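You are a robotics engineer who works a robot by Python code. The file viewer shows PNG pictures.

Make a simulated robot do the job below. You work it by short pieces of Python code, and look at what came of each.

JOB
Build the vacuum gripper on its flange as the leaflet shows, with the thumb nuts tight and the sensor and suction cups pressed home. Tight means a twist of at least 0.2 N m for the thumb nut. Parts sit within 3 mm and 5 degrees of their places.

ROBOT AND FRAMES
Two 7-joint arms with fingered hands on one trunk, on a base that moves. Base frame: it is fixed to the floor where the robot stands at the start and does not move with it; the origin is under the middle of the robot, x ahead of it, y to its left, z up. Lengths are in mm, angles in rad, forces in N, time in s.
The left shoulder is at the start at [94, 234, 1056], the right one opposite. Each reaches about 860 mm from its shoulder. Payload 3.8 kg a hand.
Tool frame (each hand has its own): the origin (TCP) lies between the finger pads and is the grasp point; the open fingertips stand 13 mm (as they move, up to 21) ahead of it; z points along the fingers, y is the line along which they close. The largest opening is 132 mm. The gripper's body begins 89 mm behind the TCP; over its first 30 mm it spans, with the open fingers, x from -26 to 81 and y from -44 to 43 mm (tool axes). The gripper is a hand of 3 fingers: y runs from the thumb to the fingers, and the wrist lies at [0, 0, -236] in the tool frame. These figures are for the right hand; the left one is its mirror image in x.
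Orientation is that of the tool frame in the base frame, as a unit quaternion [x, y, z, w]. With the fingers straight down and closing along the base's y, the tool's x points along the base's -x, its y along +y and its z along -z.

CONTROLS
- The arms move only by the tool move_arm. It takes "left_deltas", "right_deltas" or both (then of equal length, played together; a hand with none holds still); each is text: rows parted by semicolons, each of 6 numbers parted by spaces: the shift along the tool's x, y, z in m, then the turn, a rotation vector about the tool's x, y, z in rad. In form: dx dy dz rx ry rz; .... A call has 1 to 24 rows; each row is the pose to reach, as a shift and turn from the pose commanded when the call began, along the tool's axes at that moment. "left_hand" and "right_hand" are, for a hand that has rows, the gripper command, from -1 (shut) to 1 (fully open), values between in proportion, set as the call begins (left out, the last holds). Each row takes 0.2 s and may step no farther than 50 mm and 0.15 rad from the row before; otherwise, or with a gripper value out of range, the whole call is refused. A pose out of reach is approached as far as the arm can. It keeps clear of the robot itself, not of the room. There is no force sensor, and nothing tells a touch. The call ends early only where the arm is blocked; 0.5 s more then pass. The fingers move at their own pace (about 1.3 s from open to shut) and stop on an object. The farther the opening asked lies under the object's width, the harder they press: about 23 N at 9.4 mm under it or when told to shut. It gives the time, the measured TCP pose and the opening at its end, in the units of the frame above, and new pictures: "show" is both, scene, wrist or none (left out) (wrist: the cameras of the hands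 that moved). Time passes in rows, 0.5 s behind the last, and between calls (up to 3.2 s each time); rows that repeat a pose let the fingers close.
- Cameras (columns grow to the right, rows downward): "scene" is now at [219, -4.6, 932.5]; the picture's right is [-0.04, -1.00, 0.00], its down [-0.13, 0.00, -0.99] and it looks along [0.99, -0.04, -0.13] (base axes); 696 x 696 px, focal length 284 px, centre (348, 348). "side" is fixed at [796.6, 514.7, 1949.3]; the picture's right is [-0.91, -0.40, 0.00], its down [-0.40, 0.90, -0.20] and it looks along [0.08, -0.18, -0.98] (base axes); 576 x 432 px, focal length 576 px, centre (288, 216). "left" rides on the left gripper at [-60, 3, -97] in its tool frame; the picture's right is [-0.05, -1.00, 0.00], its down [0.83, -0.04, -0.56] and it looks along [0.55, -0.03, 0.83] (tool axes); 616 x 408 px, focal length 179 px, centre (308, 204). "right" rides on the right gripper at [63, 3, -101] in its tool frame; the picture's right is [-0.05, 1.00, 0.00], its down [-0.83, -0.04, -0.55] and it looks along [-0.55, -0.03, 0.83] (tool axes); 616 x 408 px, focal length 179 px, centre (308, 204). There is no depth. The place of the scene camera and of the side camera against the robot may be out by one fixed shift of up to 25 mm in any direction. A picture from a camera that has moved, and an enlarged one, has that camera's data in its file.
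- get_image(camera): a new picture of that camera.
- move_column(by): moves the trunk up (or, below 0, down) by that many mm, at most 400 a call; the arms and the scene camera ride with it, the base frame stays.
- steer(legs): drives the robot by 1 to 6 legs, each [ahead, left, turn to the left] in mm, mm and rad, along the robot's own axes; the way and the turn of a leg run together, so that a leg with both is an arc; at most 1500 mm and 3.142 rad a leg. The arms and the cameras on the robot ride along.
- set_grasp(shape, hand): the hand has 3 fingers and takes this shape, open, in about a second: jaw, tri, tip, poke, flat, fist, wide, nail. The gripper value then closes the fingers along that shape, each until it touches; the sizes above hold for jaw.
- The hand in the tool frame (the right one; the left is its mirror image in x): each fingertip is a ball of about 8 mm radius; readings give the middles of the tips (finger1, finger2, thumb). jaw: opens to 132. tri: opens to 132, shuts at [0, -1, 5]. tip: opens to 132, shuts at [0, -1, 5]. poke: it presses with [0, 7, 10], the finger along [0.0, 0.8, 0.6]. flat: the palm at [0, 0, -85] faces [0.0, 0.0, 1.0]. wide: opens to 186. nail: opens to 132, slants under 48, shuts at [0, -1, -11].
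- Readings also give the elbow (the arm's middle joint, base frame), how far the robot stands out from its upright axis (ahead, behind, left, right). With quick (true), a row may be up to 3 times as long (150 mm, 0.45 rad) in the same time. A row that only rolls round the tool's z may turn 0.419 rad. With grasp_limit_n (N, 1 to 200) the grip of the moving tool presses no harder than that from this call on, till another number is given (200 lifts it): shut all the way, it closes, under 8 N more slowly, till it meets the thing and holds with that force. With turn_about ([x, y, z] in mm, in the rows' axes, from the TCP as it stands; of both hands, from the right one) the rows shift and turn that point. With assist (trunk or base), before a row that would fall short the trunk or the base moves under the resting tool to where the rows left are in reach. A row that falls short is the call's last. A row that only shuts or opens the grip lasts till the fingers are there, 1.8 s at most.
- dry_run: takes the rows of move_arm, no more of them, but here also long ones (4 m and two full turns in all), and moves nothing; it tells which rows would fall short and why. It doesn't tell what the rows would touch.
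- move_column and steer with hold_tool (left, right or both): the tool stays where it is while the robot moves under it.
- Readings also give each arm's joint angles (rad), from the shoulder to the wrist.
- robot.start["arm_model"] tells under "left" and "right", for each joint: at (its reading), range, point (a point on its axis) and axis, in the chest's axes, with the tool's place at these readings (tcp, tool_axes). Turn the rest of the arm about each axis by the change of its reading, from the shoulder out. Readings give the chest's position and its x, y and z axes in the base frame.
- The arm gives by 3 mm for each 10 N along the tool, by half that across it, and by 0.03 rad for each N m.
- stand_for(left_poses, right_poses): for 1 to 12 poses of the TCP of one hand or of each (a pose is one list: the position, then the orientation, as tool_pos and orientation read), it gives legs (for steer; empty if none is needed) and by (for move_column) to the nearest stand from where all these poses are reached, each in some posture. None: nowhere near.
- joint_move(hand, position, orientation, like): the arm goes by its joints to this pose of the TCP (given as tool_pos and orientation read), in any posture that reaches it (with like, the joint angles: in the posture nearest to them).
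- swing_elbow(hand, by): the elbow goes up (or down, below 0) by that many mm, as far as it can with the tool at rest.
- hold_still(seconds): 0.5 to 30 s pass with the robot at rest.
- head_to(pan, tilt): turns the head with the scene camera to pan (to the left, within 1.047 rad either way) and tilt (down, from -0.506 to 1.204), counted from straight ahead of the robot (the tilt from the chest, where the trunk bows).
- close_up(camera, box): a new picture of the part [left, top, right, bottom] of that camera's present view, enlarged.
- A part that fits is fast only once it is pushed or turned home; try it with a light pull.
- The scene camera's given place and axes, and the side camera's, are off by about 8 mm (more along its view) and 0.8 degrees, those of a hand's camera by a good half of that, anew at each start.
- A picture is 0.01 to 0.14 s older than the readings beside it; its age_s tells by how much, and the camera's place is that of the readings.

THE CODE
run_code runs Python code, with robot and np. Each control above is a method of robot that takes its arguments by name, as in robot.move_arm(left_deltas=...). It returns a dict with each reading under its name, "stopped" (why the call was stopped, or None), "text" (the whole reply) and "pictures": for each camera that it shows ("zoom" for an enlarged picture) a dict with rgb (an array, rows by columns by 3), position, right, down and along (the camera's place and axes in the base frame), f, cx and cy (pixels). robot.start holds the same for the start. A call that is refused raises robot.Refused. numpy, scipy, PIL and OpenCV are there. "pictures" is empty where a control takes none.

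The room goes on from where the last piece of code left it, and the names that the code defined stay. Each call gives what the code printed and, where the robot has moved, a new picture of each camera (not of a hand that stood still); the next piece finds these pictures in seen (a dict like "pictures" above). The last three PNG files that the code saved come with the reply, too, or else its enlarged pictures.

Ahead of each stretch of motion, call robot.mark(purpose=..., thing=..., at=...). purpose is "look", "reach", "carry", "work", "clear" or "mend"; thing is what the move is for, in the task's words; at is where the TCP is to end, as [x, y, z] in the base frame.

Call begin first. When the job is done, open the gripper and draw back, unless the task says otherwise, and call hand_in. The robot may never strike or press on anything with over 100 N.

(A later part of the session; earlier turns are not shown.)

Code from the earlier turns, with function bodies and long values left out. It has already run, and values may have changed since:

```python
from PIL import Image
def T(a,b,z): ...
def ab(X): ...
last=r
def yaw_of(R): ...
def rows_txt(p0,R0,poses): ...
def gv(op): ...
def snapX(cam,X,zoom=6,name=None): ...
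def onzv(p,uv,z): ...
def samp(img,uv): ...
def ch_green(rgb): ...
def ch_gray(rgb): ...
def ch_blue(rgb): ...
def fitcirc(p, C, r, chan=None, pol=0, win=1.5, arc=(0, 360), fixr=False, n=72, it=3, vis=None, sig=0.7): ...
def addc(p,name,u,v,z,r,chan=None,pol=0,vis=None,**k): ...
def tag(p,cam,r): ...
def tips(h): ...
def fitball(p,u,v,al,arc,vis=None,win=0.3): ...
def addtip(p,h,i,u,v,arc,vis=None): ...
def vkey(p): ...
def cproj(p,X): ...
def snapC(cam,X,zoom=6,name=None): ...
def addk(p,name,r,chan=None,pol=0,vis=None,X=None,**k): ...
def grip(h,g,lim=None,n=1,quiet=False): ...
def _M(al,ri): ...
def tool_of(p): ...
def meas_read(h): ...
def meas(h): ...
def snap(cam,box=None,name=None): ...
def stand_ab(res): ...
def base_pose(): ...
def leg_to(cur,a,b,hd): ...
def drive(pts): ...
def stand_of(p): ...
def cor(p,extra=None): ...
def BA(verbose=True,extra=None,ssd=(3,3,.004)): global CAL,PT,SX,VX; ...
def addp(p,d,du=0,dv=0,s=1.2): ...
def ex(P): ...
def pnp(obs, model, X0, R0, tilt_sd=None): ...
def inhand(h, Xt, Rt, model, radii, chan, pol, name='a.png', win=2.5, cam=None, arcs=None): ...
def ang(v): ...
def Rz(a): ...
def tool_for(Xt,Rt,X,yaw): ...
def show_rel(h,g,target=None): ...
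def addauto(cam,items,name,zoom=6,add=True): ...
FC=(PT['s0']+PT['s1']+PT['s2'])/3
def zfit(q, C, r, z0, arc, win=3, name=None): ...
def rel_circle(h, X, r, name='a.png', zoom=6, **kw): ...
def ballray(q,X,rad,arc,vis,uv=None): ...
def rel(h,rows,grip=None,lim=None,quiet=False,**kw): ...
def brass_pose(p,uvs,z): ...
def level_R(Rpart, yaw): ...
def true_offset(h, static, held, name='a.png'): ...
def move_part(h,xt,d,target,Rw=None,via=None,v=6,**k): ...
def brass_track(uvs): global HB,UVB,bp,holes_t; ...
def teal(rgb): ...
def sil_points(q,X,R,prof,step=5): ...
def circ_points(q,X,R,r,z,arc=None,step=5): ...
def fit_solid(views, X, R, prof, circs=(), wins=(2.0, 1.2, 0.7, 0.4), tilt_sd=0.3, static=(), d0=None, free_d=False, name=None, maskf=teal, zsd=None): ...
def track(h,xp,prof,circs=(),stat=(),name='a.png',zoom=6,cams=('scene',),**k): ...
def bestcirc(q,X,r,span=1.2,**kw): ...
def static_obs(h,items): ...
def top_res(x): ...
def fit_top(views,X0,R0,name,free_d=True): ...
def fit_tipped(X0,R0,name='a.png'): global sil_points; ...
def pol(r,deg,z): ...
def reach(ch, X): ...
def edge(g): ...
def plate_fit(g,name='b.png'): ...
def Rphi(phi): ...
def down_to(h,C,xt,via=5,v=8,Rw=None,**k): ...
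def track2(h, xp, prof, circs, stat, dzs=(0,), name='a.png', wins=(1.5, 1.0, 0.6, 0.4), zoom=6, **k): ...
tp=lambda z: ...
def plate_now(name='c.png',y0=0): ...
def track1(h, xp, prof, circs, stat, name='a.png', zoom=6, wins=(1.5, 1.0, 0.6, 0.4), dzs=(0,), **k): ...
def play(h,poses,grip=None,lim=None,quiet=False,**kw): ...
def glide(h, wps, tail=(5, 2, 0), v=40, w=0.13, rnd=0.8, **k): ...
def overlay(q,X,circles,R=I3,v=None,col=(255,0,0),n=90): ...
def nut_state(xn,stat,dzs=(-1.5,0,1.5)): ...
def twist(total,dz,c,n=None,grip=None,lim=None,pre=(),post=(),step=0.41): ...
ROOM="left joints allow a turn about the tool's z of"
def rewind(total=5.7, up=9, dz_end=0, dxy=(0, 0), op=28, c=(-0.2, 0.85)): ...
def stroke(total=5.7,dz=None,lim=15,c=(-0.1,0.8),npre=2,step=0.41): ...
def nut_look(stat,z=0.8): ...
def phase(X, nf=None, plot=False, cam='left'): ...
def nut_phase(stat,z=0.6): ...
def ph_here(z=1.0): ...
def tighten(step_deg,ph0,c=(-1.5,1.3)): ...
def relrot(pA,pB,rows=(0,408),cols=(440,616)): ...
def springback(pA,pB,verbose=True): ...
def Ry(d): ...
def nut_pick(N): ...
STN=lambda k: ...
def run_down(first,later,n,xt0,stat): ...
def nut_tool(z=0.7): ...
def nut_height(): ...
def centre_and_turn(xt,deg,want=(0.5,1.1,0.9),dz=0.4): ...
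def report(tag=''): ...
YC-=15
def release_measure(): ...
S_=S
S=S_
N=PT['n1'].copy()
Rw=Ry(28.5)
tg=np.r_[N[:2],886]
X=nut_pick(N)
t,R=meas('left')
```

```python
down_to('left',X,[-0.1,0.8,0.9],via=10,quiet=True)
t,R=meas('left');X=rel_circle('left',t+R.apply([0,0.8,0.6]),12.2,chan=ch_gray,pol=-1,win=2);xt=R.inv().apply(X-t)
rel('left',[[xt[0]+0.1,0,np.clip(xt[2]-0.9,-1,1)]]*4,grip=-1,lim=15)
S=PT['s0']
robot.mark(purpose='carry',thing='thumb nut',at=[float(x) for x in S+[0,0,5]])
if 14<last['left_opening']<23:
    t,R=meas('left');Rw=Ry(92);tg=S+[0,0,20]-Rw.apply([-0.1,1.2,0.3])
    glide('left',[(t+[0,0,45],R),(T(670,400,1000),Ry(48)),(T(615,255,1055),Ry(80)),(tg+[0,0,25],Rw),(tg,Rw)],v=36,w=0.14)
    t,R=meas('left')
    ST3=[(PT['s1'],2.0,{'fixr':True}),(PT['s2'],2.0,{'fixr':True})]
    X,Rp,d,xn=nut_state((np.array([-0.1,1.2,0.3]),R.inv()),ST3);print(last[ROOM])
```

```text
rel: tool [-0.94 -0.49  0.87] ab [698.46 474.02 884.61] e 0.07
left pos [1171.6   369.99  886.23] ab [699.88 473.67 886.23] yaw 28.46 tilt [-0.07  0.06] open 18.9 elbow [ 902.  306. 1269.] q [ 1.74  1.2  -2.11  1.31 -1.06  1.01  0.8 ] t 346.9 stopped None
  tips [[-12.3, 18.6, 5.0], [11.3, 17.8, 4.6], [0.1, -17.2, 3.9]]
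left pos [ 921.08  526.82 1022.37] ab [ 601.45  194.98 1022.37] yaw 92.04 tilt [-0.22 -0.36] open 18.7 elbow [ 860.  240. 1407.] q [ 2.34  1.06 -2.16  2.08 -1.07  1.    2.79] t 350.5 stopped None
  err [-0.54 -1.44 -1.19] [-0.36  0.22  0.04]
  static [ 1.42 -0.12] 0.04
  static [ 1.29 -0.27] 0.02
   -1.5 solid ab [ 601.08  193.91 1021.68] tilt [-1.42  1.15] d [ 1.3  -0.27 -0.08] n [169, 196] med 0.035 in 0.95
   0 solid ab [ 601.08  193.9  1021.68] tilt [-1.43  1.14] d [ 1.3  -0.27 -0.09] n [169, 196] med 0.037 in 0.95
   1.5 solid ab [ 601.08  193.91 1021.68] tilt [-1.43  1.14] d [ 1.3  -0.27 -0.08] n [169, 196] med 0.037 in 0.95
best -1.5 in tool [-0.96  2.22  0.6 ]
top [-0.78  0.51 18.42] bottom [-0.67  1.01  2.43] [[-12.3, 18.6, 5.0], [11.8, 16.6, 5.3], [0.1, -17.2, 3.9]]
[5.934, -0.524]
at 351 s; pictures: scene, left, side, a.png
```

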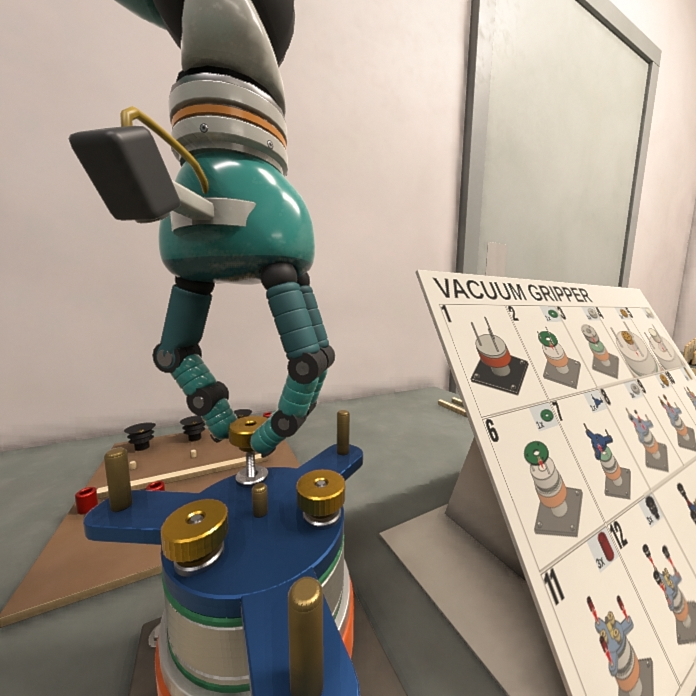

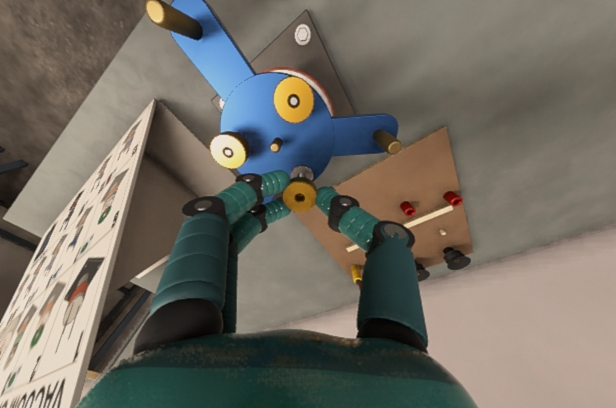

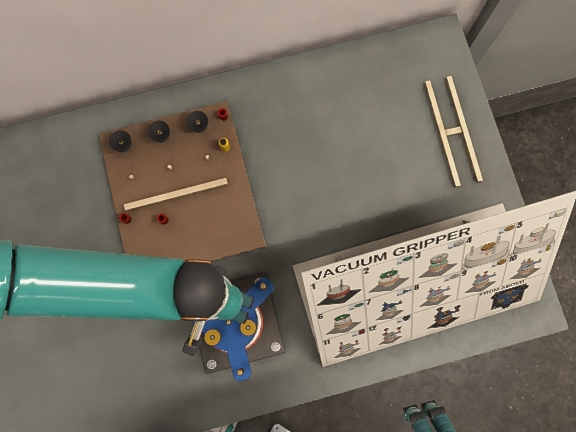

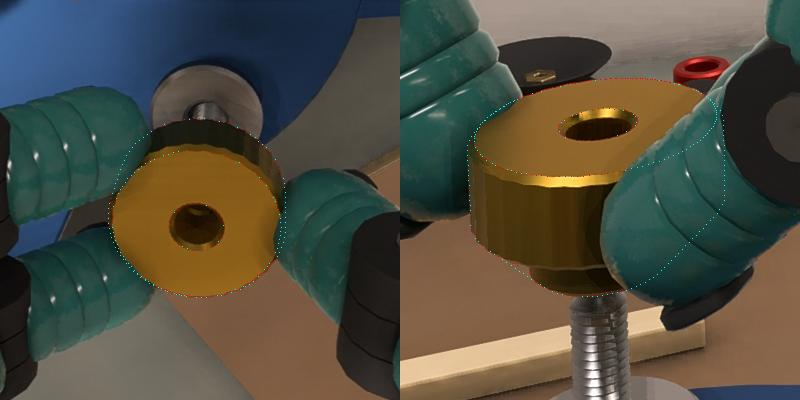

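```python
robot.mark(purpose='work',thing='thumb nut',at=[float(x) for x in S])
xb=xn[0]+xn[1].apply([0,0,-15])
move_part('left',xb,d,S+[0,0,1-2.5],via=4,v=2,quiet=True)
X,Rp,d,xn=nut_state(xn,ST3)
n=Rp.apply([0,0,1]);bot=X-16*n-S
if bot[2]<-1.5 and np.hypot(*bot[:2])<1.0 and n[2]>0.995:
    xb=xn[0]+xn[1].apply([0,0,-8])
    move_part('left',xb,d,S+[0,0,8-12.8],v=2.6,quiet=True)
    X,Rp,d,xn=nut_state(xn,ST3,dzs=(-3,-1.5,0))
```

```text
static [0.3  1.31] 0.03
  static [0.19 1.07] 0.02
   -1.5 solid ab [ 601.97  192.28 1017.66] tilt [-1.23  1.59] d [ 0.16  1.03 -0.12] n [169, 196] med 0.030 in 0.94
   0 solid ab [ 601.97  192.28 1017.66] tilt [-1.22  1.59] d [ 0.17  1.04 -0.11] n [170, 197] med 0.037 in 0.94
   1.5 solid ab [ 601.95  192.29 1017.64] tilt [-1.28  1.67] d [ 0.16  1.03 -0.1 ] n [170, 197] med 0.033 in 0.94
best 0 in tool [-0.88  2.06  0.67]
top [ 0.11 -1.11 14.4 ] bottom [ 0.1  -0.55 -1.59] [[-12.1, 17.5, 5.1], [11.8, 16.6, 5.3], [0.1, -17.2, 3.9]]
  static [ 0.65 -0.01] 0.03
  static [ 0.43 -0.27] 0.02
   -3 solid ab [ 601.94  193.44 1007.38] tilt [-0.   -0.09] d [ 0.39 -0.31 -0.41] n [168, 189] med 0.034 in 0.94
   -1.5 solid ab [ 601.94  193.42 1007.38] tilt [ 0.05 -0.09] d [ 0.39 -0.31 -0.43] n [169, 191] med 0.035 in 0.95
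   0 solid ab [ 601.88  193.45 1006.87] tilt [-1.07  2.43] d [ 0.41 -0.3  -0.39] n [161, 189] med 0.080 in 0.69
best -1.5 in tool [-0.94  1.71  0.07]
top [0.08 0.03 4.12] bottom [  0.08  -0.   -11.88] [[-12.1, 17.5, 5.1], [11.8, 16.6, 5.3], [0.1, -17.2, 3.9]]
at 353 s; pictures: scene, left, side, a.png
```

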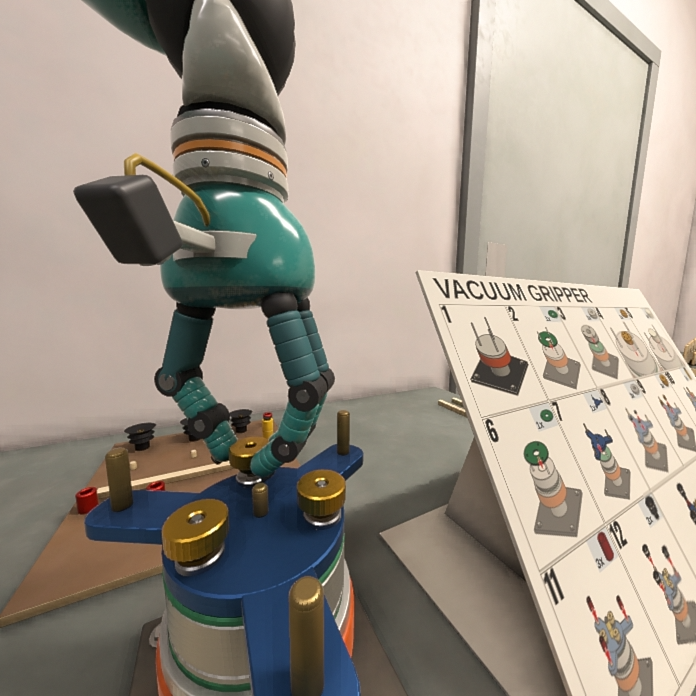

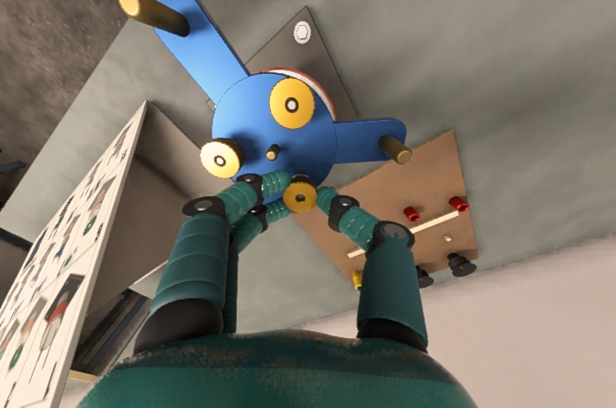

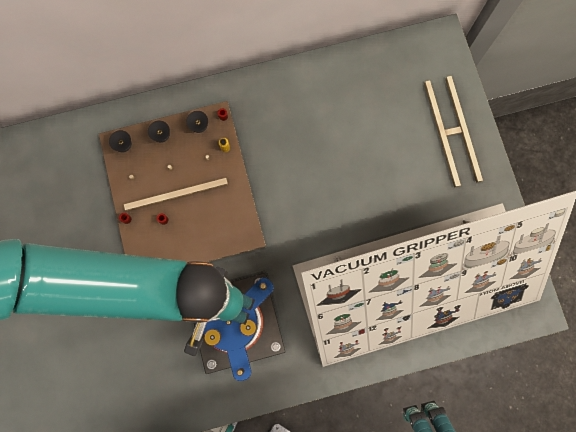

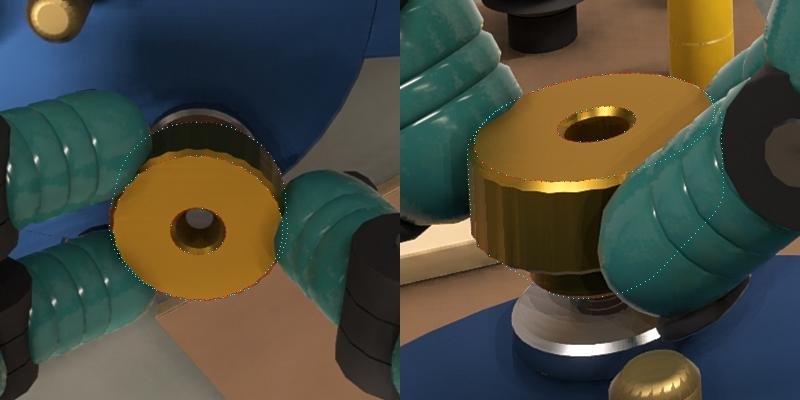

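```python
def centre_and_turn(xt,deg,want=(0.0,1.1,0.8),dz=0.4,lim=30,step=0.40):
    m=np.array(xt)-want;n=int(np.ceil(np.radians(deg)/step))
    rows=[[*m,0,0,0],[*m,0,0,0]]+[[m[0],m[1],m[2]+dz*i/n,0,0,deg*i/n] for i in range(1,n+1)]
    return rel('left',rows,grip=-1,lim=lim,turn_about=[float(want[0]),float(want[1]),0.0])
xt=xn[0];YC=92.0
for i in range(4):
    if i==0: twist(5.6,0.5,(xt[0],xt[1]))
    else: centre_and_turn(xt,np.degrees(5.6),dz=0.89,lim=20)
    X,xt=nut_tool();nut_height()
    if abs(xt[0])>2.5 or abs(xt[1]-1.1)>2.5 or abs(xt[2])>3 or last['stopped']: print('check');break
    rewind(5.6,dz_end=float(np.clip(xt[2]-0.6,-1.5,0.5)),c=(xt[0],xt[1]));X,xt=nut_tool()
    if abs(xt[0])>3 or abs(xt[1]-1.1)>3 or abs(xt[2])>3 or last['stopped']: print('check');break
nut_height();ph0=phase(X,30);print(last[ROOM])
```

```text
left pos [ 921.01  527.99 1006.3 ] ab [ 602.12  194.02 1006.3 ] yaw 131.03 tilt [-0.14 -0.14] open 19.0 elbow [ 877.  295. 1307.] q [ 1.85  1.16 -1.58  2.1  -1.33  1.33 -2.65] t 356.5 stopped None
  tips [[-12.1, 17.5, 5.1], [11.8, 14.5, 4.7], [0.1, -17.2, 3.9]]
  nut in tool [-1.55  1.58 -0.77] score 175
  nut top above stud tip 3.33 score 178
left pos [ 918.09  522.93 1006.4 ] ab [ 596.69  196.16 1006.4 ] yaw 92.05 tilt [0.02 0.  ] open 27.4 elbow [ 849.  243. 1402.] q [ 2.33  1.03 -2.19  2.08 -1.08  0.96  2.8 ] t 360.8 stopped None
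  tips [[-12.3, 22.1, 5.3], [12.1, 20.4, 5.8], [-0.1, -22.9, 4.1]]
  nut in tool [-3.21 -0.3  -0.14] score 270
check
  nut top above stud tip 3.24 score 247
flute phase base 9.96  tool 1.90  amp 0.096 n 346
[5.934, -0.524]
at 361 s; pictures: scene, left, side, a.png
```

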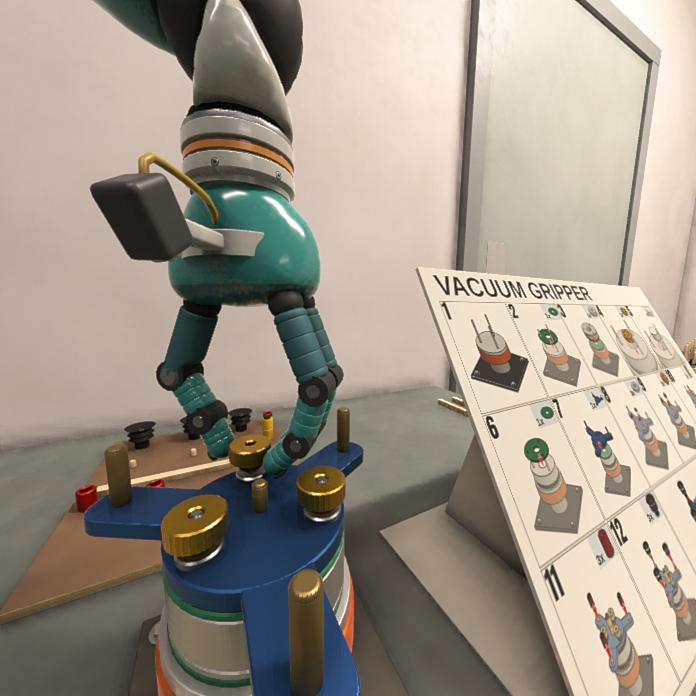

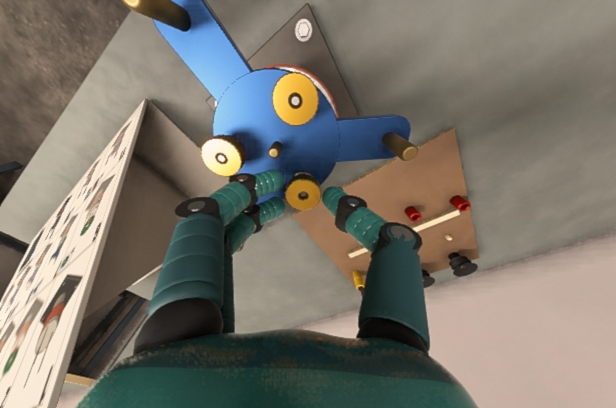

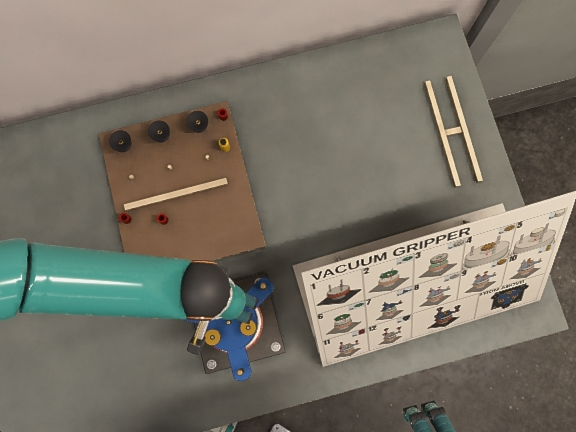

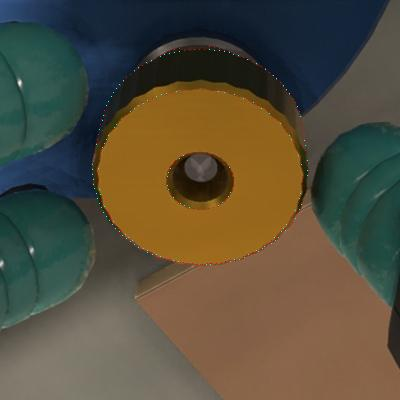

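```python
want=np.array([0.0,1.1,0.8])
for i in range(3):
    centre_and_turn(want+(xt-want)*[0.7,0.7,1],np.degrees(5.6),dz=0.89,lim=20)
    X,xt=nut_tool();nut_height()
    if abs(xt[0])>2.5 or abs(xt[1]-1.1)>2.5 or abs(xt[2])>3 or last['stopped']: print('check');break
    rewind(5.6,dz_end=float(np.clip(xt[2]-0.6,-1.5,0.5)),c=(xt[0],xt[1]));X,xt=nut_tool()
    if abs(xt[0])>3.6 or abs(xt[1]-1.1)>3.6 or abs(xt[2])>3 or last['stopped']: print('check');break
nut_height();ph0=phase(X,30);print(i,last[ROOM])
```

```text
left pos [ 920.97  529.2  1005.49] ab [ 602.85  193.05 1005.49] yaw 131.06 tilt [-0.23 -0.2 ] open 16.4 elbow [ 883.  294. 1307.] q [ 1.84  1.16 -1.58  2.1  -1.33  1.33 -2.64] t 364.5 stopped None
  tips [[-12.3, 16.8, 5.0], [12.1, 14.2, 5.3], [-0.1, -17.7, 4.1]]
  nut in tool [-1.    1.78 -0.72] score 165
  nut top above stud tip 2.46 score 177
left pos [ 921.74  527.71 1006.86] ab [ 602.52  194.7  1006.86] yaw 92.44 tilt [0.11 0.14] open 28.4 elbow [ 850.  234. 1410.] q [ 2.36  1.01 -2.23  2.08 -1.05  0.93  2.78] t 368.2 stopped None
  tips [[-12.1, 21.7, 4.7], [11.1, 22.1, 4.4], [0.0, -22.7, 4.2]]
  nut in tool [-1.06  0.72  2.55] score 261
left pos [ 920.47  527.93 1004.94] ab [ 601.67  193.73 1004.94] yaw 131.07 tilt [-0.   -0.19] open 18.8 elbow [ 878.  295. 1313.] q [ 1.88  1.16 -1.62  2.1  -1.32  1.31 -2.64] t 371.9 stopped None
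  tips [[-12.0, 16.5, 5.3], [12.5, 15.0, 3.8], [0.2, -17.4, 4.0]]
  nut in tool [-0.79  1.55  0.36] score 168
  nut top above stud tip 1.62 score 178
left pos [ 920.64  527.74 1005.59] ab [ 601.68  193.98 1005.59] yaw 92.32 tilt [ 0.18 -0.07] open 27.9 elbow [ 845.  233. 1412.] q [ 2.38  1.   -2.25  2.08 -1.04  0.92  2.78] t 375.7 stopped None
  tips [[-12.3, 22.4, 4.2], [12.2, 21.5, 4.8], [0.1, -23.5, 4.3]]
  nut in tool [-0.61  0.38  1.33] score 264
left pos [ 919.91  528.97 1005.02] ab [ 601.88  192.57 1005.02] yaw 131.00 tilt [-0.18 -0.19] open 18.1 elbow [ 875.  294. 1311.] q [ 1.88  1.16 -1.62  2.1  -1.32  1.31 -2.65] t 379.8 stopped None
  tips [[-11.9, 14.7, 4.5], [11.6, 13.8, 5.4], [-0.2, -18.6, 2.9]]
  nut in tool [-1.27  0.35 -0.14] score 174
  nut top above stud tip 0.72 score 183
left pos [ 919.85  528.3  1004.46] ab [ 601.41  193.06 1004.46] yaw 92.27 tilt [ 0.04 -0.15] open 28.3 elbow [ 844.  231. 1417.] q [ 2.4   1.   -2.28  2.09 -1.03  0.89  2.77] t 383.5 stopped None
  tips [[-12.4, 22.5, 4.9], [12.3, 22.0, 5.9], [0.0, -22.7, 4.2]]
  nut in tool [0.3  0.61 0.88] score 265
  nut top above stud tip 0.76 score 274
flute phase base 10.22  tool 1.96  amp 0.098 n 340
2 [5.934, -0.349]
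at 384 s; pictures: scene, left, side, a.png
```

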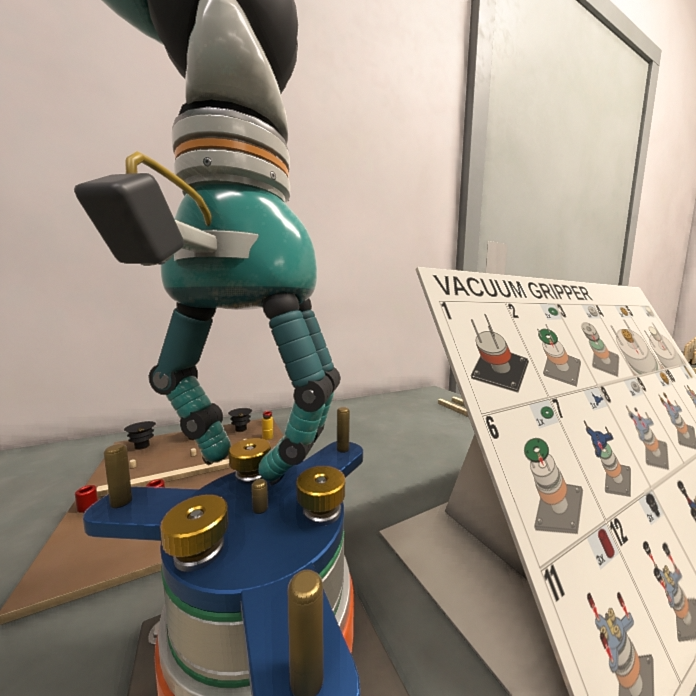

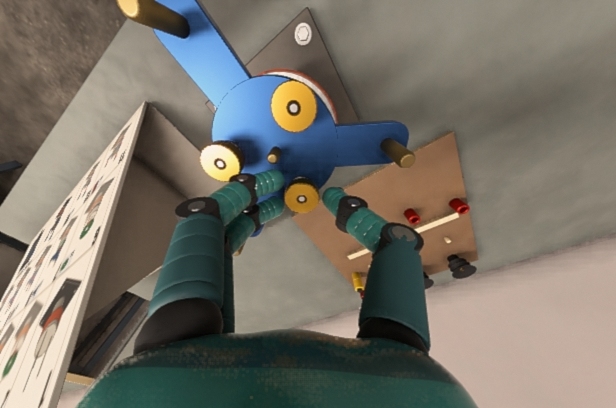

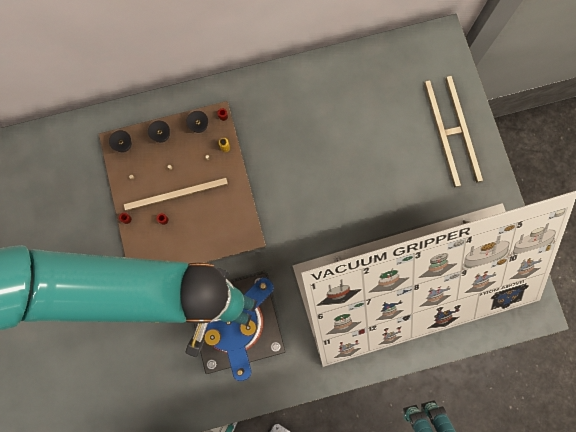

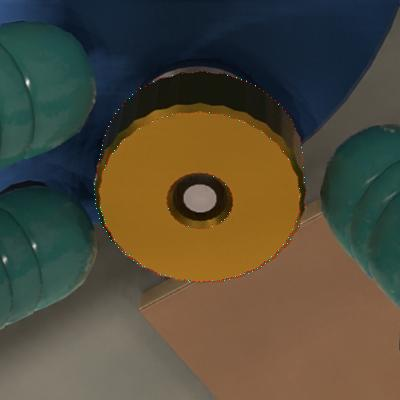

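```python
YC=92.1
centre_and_turn(xt,264,want=(0.5,1.1,0.8),dz=0.55,lim=30,step=0.36);YC-=264
X,xt,ph=report();nut_height();t,R=meas('left');snapC('left',t,3,'c.png')
```

```text
left pos [ 919.92  527.45 1004.53] ab [ 600.94  193.77 1004.53] yaw -171.46 tilt [-0.01 -0.28] open 15.2 elbow [ 874.  288. 1326.] q [ 1.95  1.15 -1.71  2.1  -1.3   1.25 -1.65] t 388.3 stopped None
  tips [[-12.1, 14.1, 4.7], [11.6, 12.5, 5.1], [0.3, -16.8, 3.1]]
  nut in tool [-3.29  0.82 -3.14] score 110
flute phase base 9.13  tool 0.60  amp 0.032 n 129
>>  tool phase 0.6 wind-up deg 0.44
  nut top above stud tip 0.13 score 107
at 388 s; pictures: scene, left, side, a.png, c.png
```

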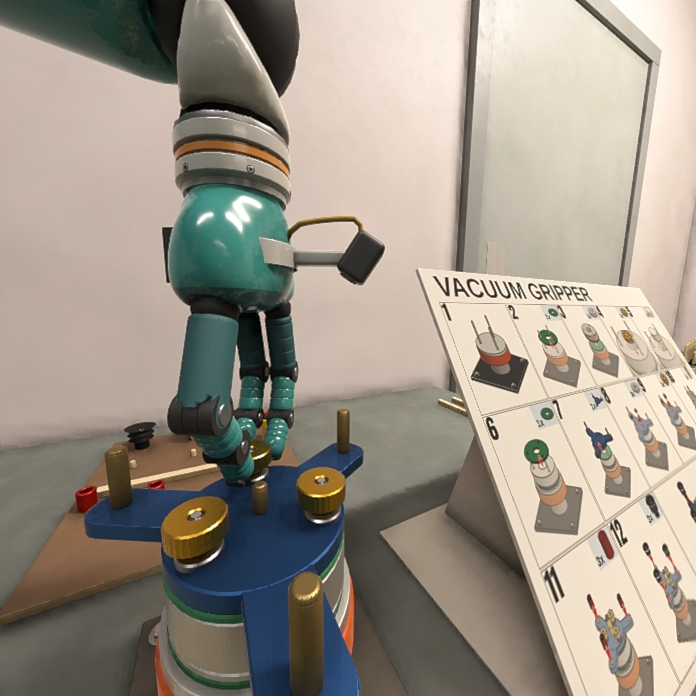

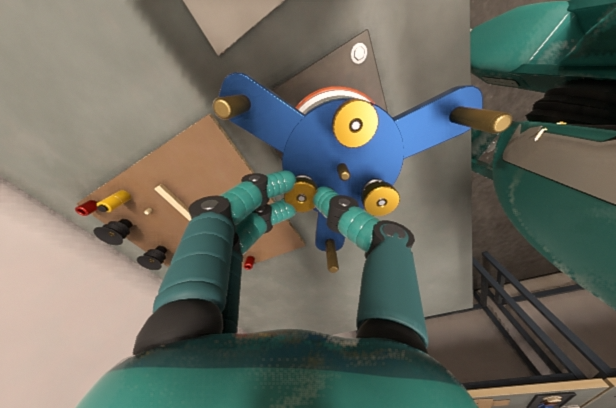

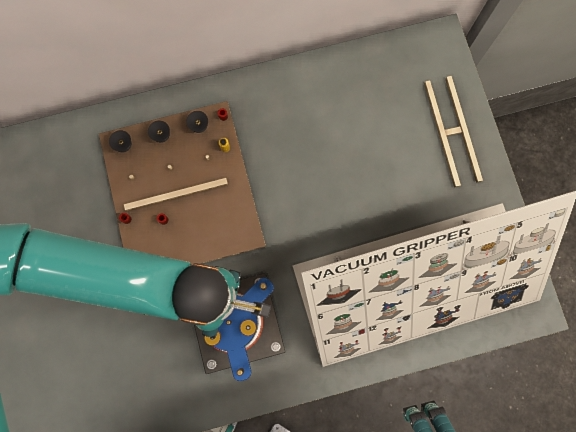

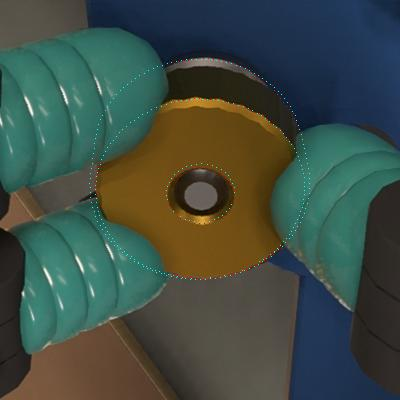

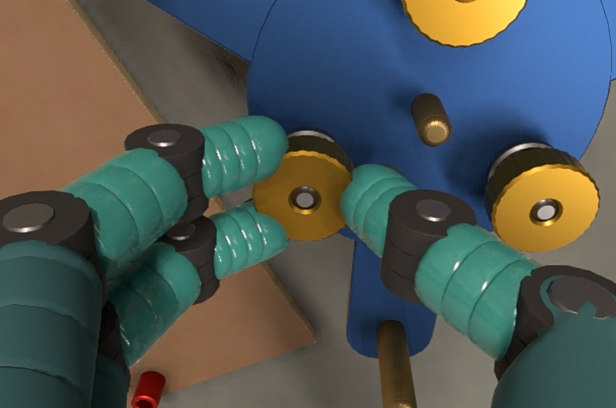

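```python
def report2():
    t,R=meas('left');q=cor(snapC('left',t,6));C,rr,e=bestcirc(q,t+R.apply([-0.8,0.9,0.6]),2.0,span=1.2,fixr=True,win=0.6);print('  stud in tool',R.inv().apply(C-t),round(e,2))
    ph=phase(C+[0,0,0.1],30);y=np.degrees(yaw_of(R));print('>> tool phase %.1f'%((ph-y)%12),'wind-up deg %.2f'%((y-YC+180)%360-180));snapC('left',t,3,'c.png');return R.inv().apply(C-t)
report2()
twist(np.radians(30),0.0,(-0.3,0.9),step=0.18);YC-=30
xt=report2();print(last[ROOM])
```

```text
stud in tool [-0.6   0.84  0.6 ] 0.02
flute phase base 1.95  tool 5.42  amp 0.059 n 176
>> tool phase 5.4 wind-up deg 0.44
left pos [ 921.62  529.22 1004.56] ab [ 603.37  193.44 1004.56] yaw 158.53 tilt [-0.15 -0.32] open 15.2 elbow [ 876.  293. 1317.] q [ 1.92  1.16 -1.66  2.11 -1.31  1.28 -2.17] t 389.4 stopped None
  tips [[-12.1, 14.1, 4.7], [12.0, 12.2, 4.2], [0.3, -16.8, 3.1]]
  stud in tool [-1.26  0.92  0.6 ] 0.02
flute phase base 10.87  tool 8.34  amp 0.091 n 171
>> tool phase 8.3 wind-up deg 0.43
[0.873, -5.585]
at 389 s; pictures: scene, left, side, c.png
```

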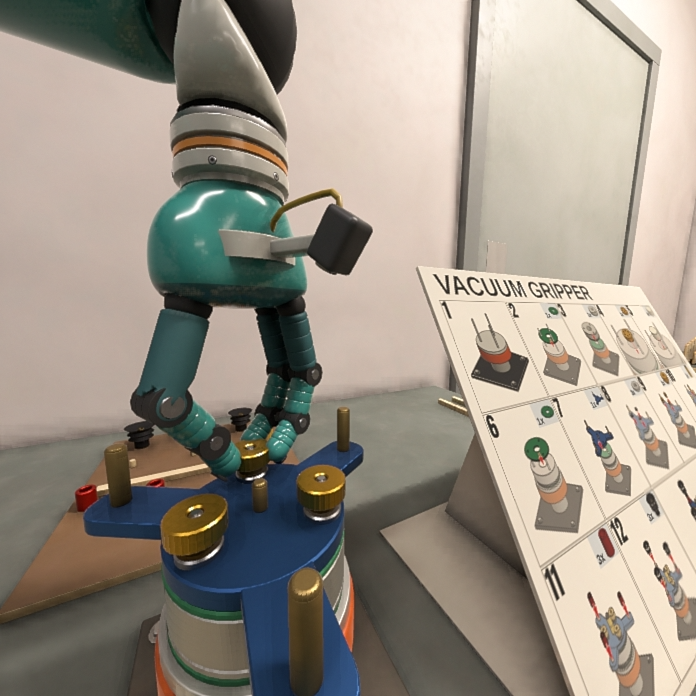

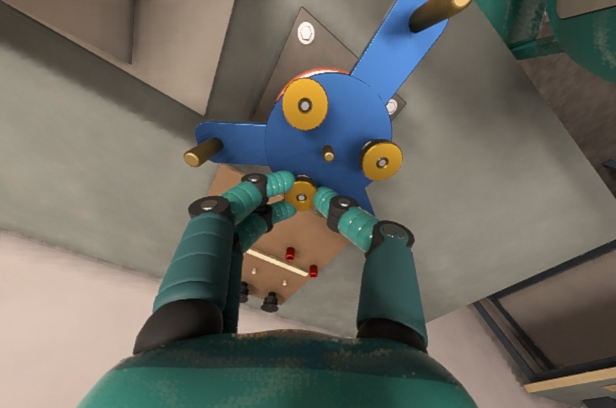

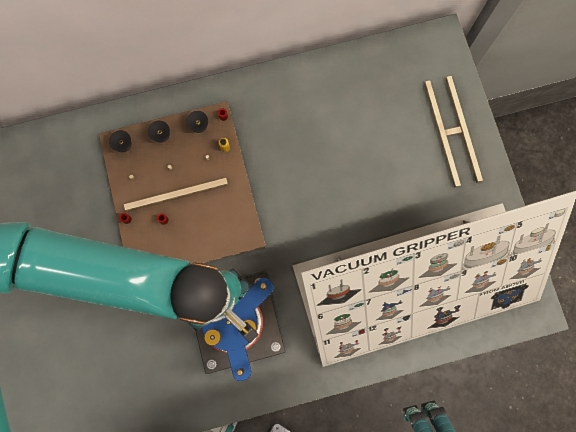

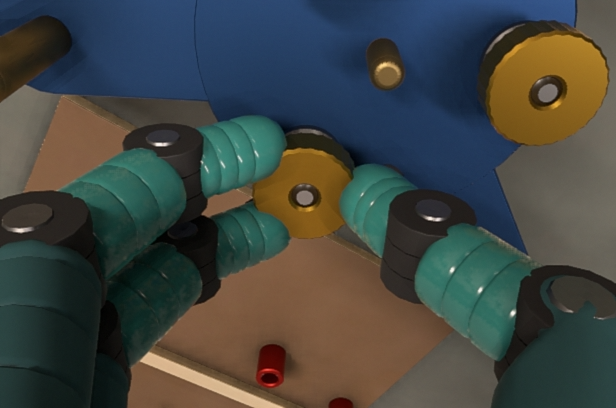

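```python
twist(np.radians(16),0.0,(-1.0,0.9),step=0.14);YC-=16
xt=report2();print(last[ROOM])
```

```text
left pos [ 920.94  528.02 1004.  ] ab [ 602.09  193.96 1004.  ] yaw 142.40 tilt [-0.07 -0.27] open 15.2 elbow [ 875.  293. 1319.] q [ 1.91  1.16 -1.65  2.1  -1.31  1.29 -2.45] t 390.2 stopped None
  tips [[-12.1, 14.1, 4.7], [11.6, 11.4, 4.2], [0.3, -16.8, 3.1]]
  stud in tool [-1.3   0.87  0.6 ] 0.02
flute phase base 9.10  tool 10.70  amp 0.098 n 168
>> tool phase 10.7 wind-up deg 0.30
[0.524, -5.76]
at 390 s; pictures: scene, left, side, c.png
```

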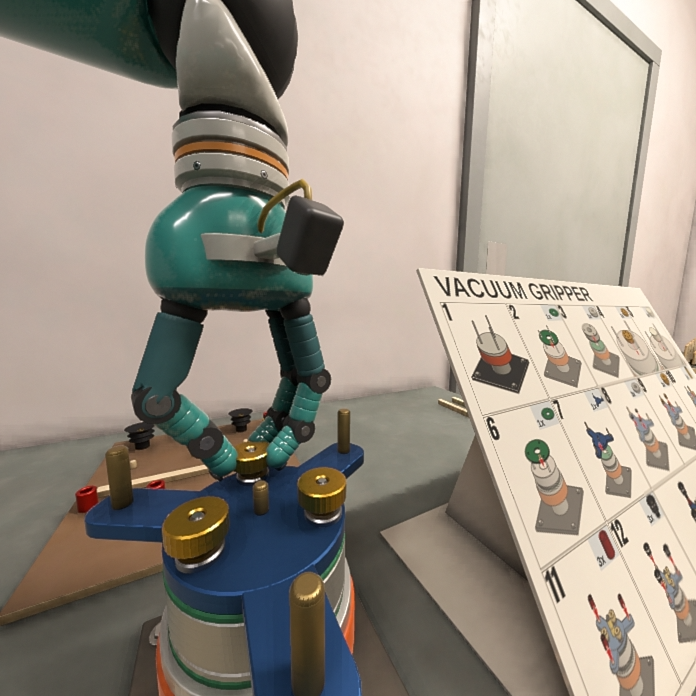

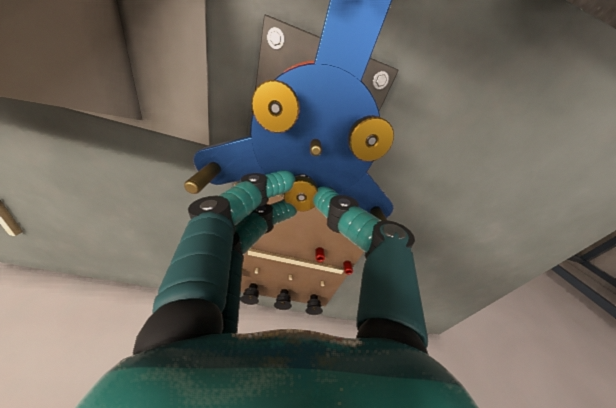

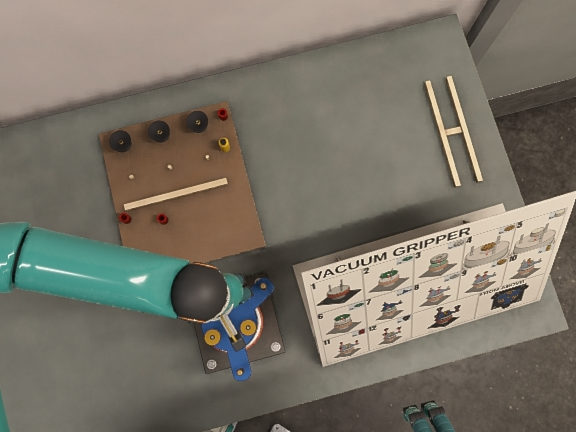

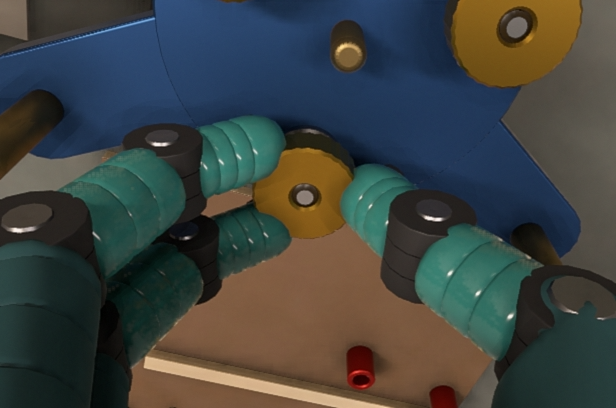

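```python
twist(np.radians(20),0.0,(-1.1,0.9),step=0.18);YC-=20
xt=report2();print(last[ROOM])
```

```text
left pos [ 923.89  525.45 1003.47] ab [ 602.8   197.81 1003.47] yaw 122.58 tilt [-0.1  -0.38] open 14.3 elbow [ 878.  296. 1309.] q [ 1.87  1.16 -1.61  2.1  -1.33  1.31 -2.8 ] t 391.0 stopped None
  tips [[-11.8, 15.9, 5.2], [11.9, 6.8, 4.4], [0.3, -16.8, 3.1]]
  stud in tool [-1.08 -0.9   0.59] 0.15
flute phase base 5.87  tool 3.29  amp 0.073 n 61
>> tool phase 3.3 wind-up deg 0.48
[0.175, -6.109]
at 391 s; pictures: scene, left, side, c.png
```

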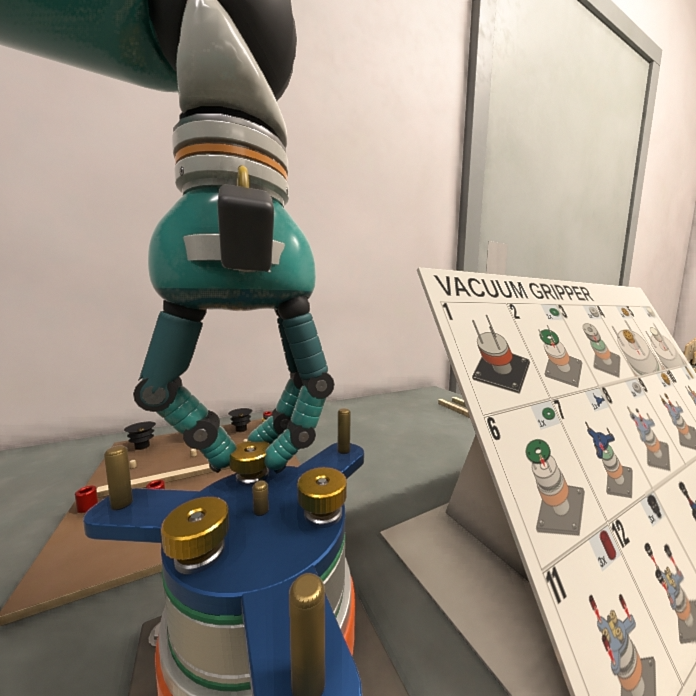

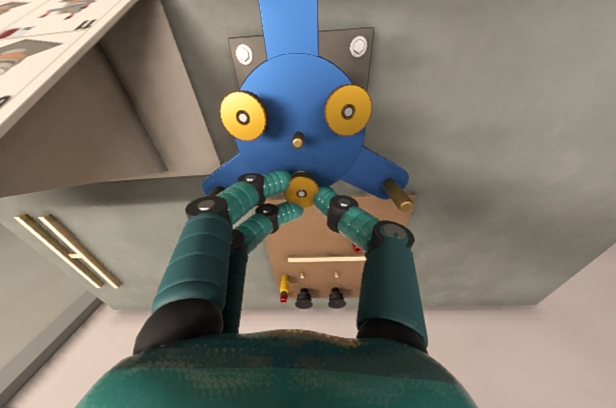

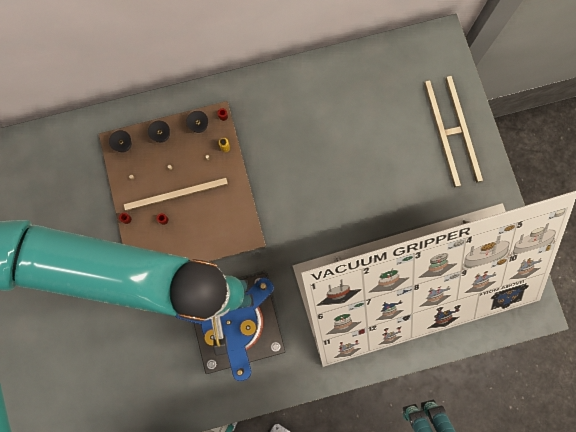

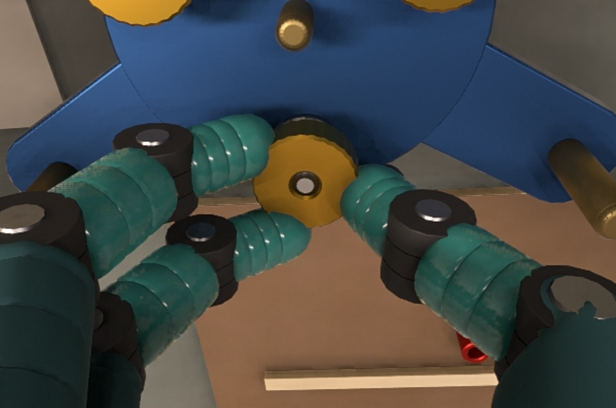

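```python
release_measure()
for k in ['s0','s1','s2']:
    S=PT[k];nut_height()
snapC('scene',T(*ab(FC)[:2],992),3,'c.png')
snapC('scene',PT['sensor'] if 'sensor' in PT else T(539.8,489.5,890),12,'b.png');print(PT.keys())
```

```text
left pos [ 921.53  526.47 1014.83] ab [ 601.58  195.54 1014.83] yaw 122.32 tilt [-0.18 -0.27] open 28.4 elbow [ 878.  290. 1317.] q [ 1.9   1.17 -1.62  2.1  -1.3   1.32 -2.81] t 392.5 stopped None
  tips [[-12.9, 21.6, 4.7], [11.3, 21.5, 4.9], [0.1, -23.2, 4.2]]
n 98 rot deg [ 0.07 -0.05 -0.34] sd [0.09 0.05 0.04] dT [ 0.48  2.6  -0.06] T [-1.94  0.99 11.52] med res 1.7492857621641458 -> torque 0.20 Nm
  nut top above stud tip 0.00 score 298
  nut top above stud tip 0.04 score 358
  nut top above stud tip 0.06 score 425
dict_keys(['b0', 'b1', 'b2', 'brass', 'cup1', 'cup2', 'cup3', 'filter', 'g1a', 'g1b', 'g1c', 'g1o', 'g2a', 'g2b', 'g2c', 'g2o', 'n1', 'n2', 'n3', 'p0', 'p1', 'p2', 'p3', 'pa', 'pb', 'pc', 's0', 's1', 's2', 'sensor', 'sp1', 'sp2', 'sp3', 'w1', 'w2', 'w3'])
at 393 s; pictures: scene, left, side, c.png, b.png
```

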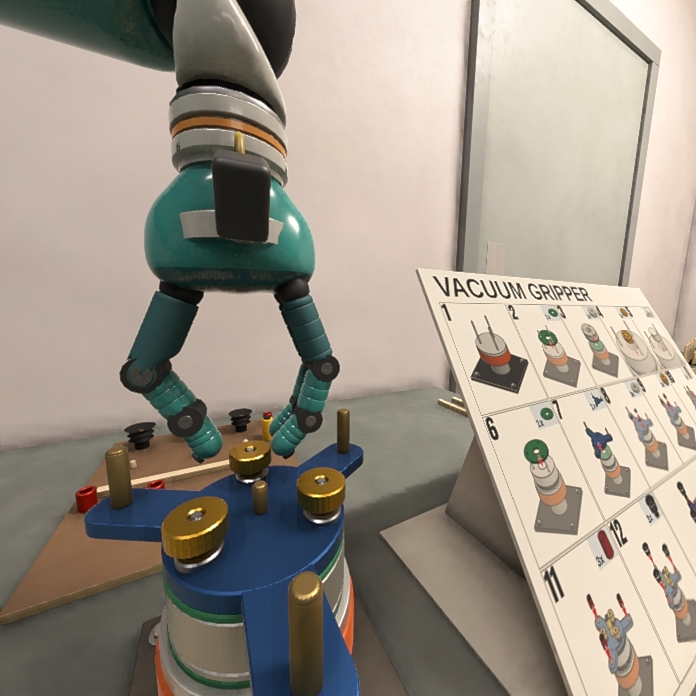

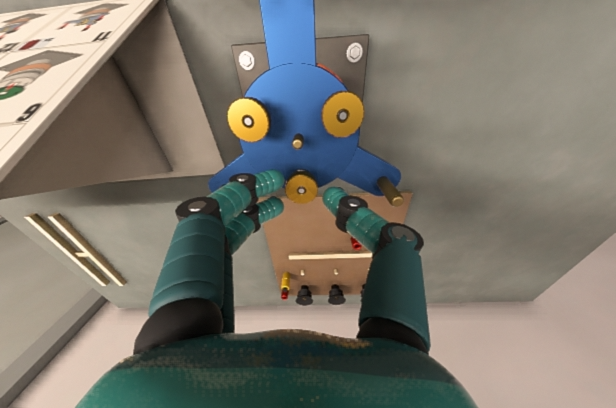

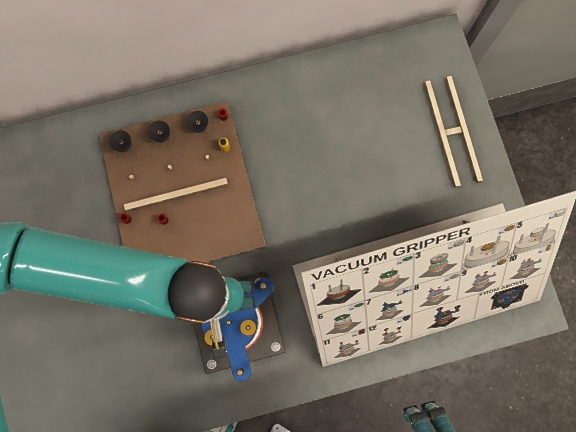

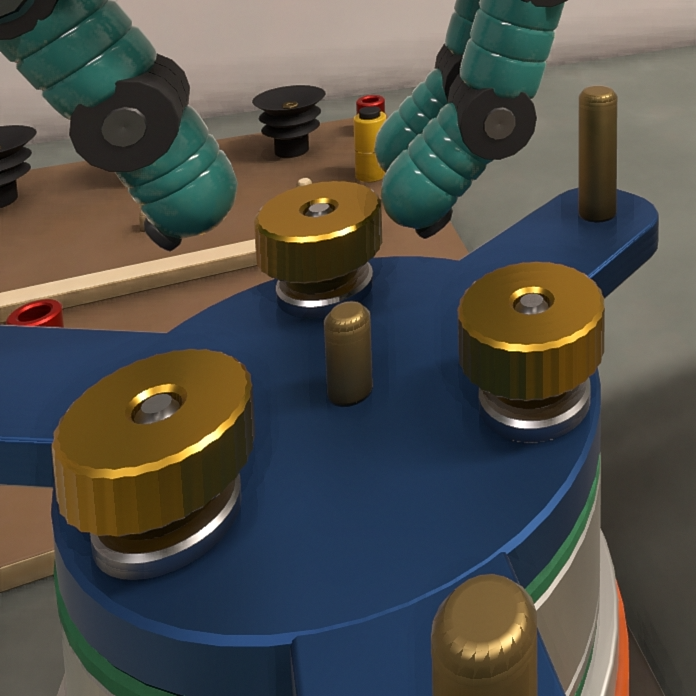

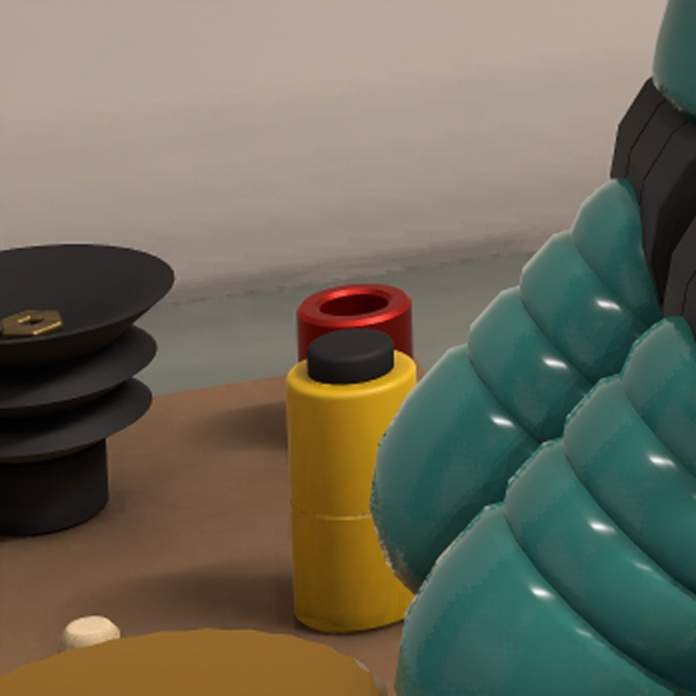

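```python
def can(X,R):
    p0,R0=meas('left');r=robot.dry_run(left_deltas=rows_txt(p0,R0,[(T(590,300,1040),Ry(-150)),(T(590,350,1000),Ry(-70)),(np.array(X),R)]));return r['text'].split('\n')[0:2]
for k,z,y in [('sensor',905,-51.5),('sp1',889,-51.5),('cup3',890,-51.5),('cup2',890,-51.5),('cup1',890,-51.5)]:
    print(k,ab(PT[k]),can(np.r_[PT[k][:2],z],Ry(y)))
print(last['trunk travel left (down, up)'],last['chest position'],last['chest axes'])
ims=[]
for k in ['cup1','cup2','cup3']:
    ims.append(snapC('side',PT[k],12)['rgb'])
Image.fromarray(np.hstack(ims)).save('a.png')
```

```text
sensor [540.73 488.73 908.73] ['left hand would fall short: row 3 (row 3: joint 7 at its end (1 is at the shoulder); short by 103.0 mm and 3.491 rad; another posture of the arm reaches the last pose; with assist the robot looks for a place from which the rows are in reach)', 'left fingertips at the last pose, as now bent (base frame): [[1079.0, 266.0, 899.0], [1064.0, 285.0, 899.0], [1037.0, 248.0, 899.0]]']
sp1 [529.06 553.12 890.72] ['left hand would fall short: row 3 (row 3: joint 7 at its end (1 is at the shoulder); short by 144.0 mm and 3.578 rad; the last pose is in reach with the trunk moved by -100.0 mm; with assist the robot looks for a place from which the rows are in reach)', 'left fingertips at the last pose, as now bent (base frame): [[1110.0, 208.0, 882.0], [1095.0, 227.0, 882.0], [1067.0, 190.0, 883.0]]']
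cup3 [578.74 542.8  899.51] ['left hand would fall short: row 3 (row 3: joint 7 at its end (1 is at the shoulder); short by 133.0 mm and 3.56 rad; the last pose is in reach with the trunk moved by -100.0 mm; with assist the robot looks for a place from which the rows are in reach)', 'left fingertips at the last pose, as now bent (base frame): [[1143.0, 247.0, 884.0], [1128.0, 266.0, 884.0], [1100.0, 229.0, 884.0]]']
cup2 [653.73 542.91 899.52] ['left hand would fall short: row 3 (row 3: joint 7 at its end (1 is at the shoulder); short by 138.0 mm and 3.56 rad; another posture of the arm reaches the last pose; with assist the robot looks for a place from which the rows are in reach)', 'left fingertips at the last pose, as now bent (base frame): [[1202.0, 294.0, 884.0], [1187.0, 312.0, 884.0], [1159.0, 275.0, 885.0]]']
cup1 [728.77 542.8  899.52] ['left hand would fall short: row 3 (row 3: joint 7 at its end (1 is at the shoulder); short by 157.0 mm and 3.56 rad; another posture of the arm reaches the last pose; with assist the robot looks for a place from which the rows are in reach)', 'left fingertips at the last pose, as now bent (base frame): [[1261.0, 340.0, 885.0], [1246.0, 359.0, 885.0], [1218.0, 322.0, 886.0]]']
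[-483.0, -1.0] [792.8, 935.4, 1184.4] [[-0.0852, -0.9896, -0.1155], [0.9963, -0.0858, 0.0], [-0.0099, -0.1151, 0.9933]]
at 393 s; pictures: scene, side, a.png
```

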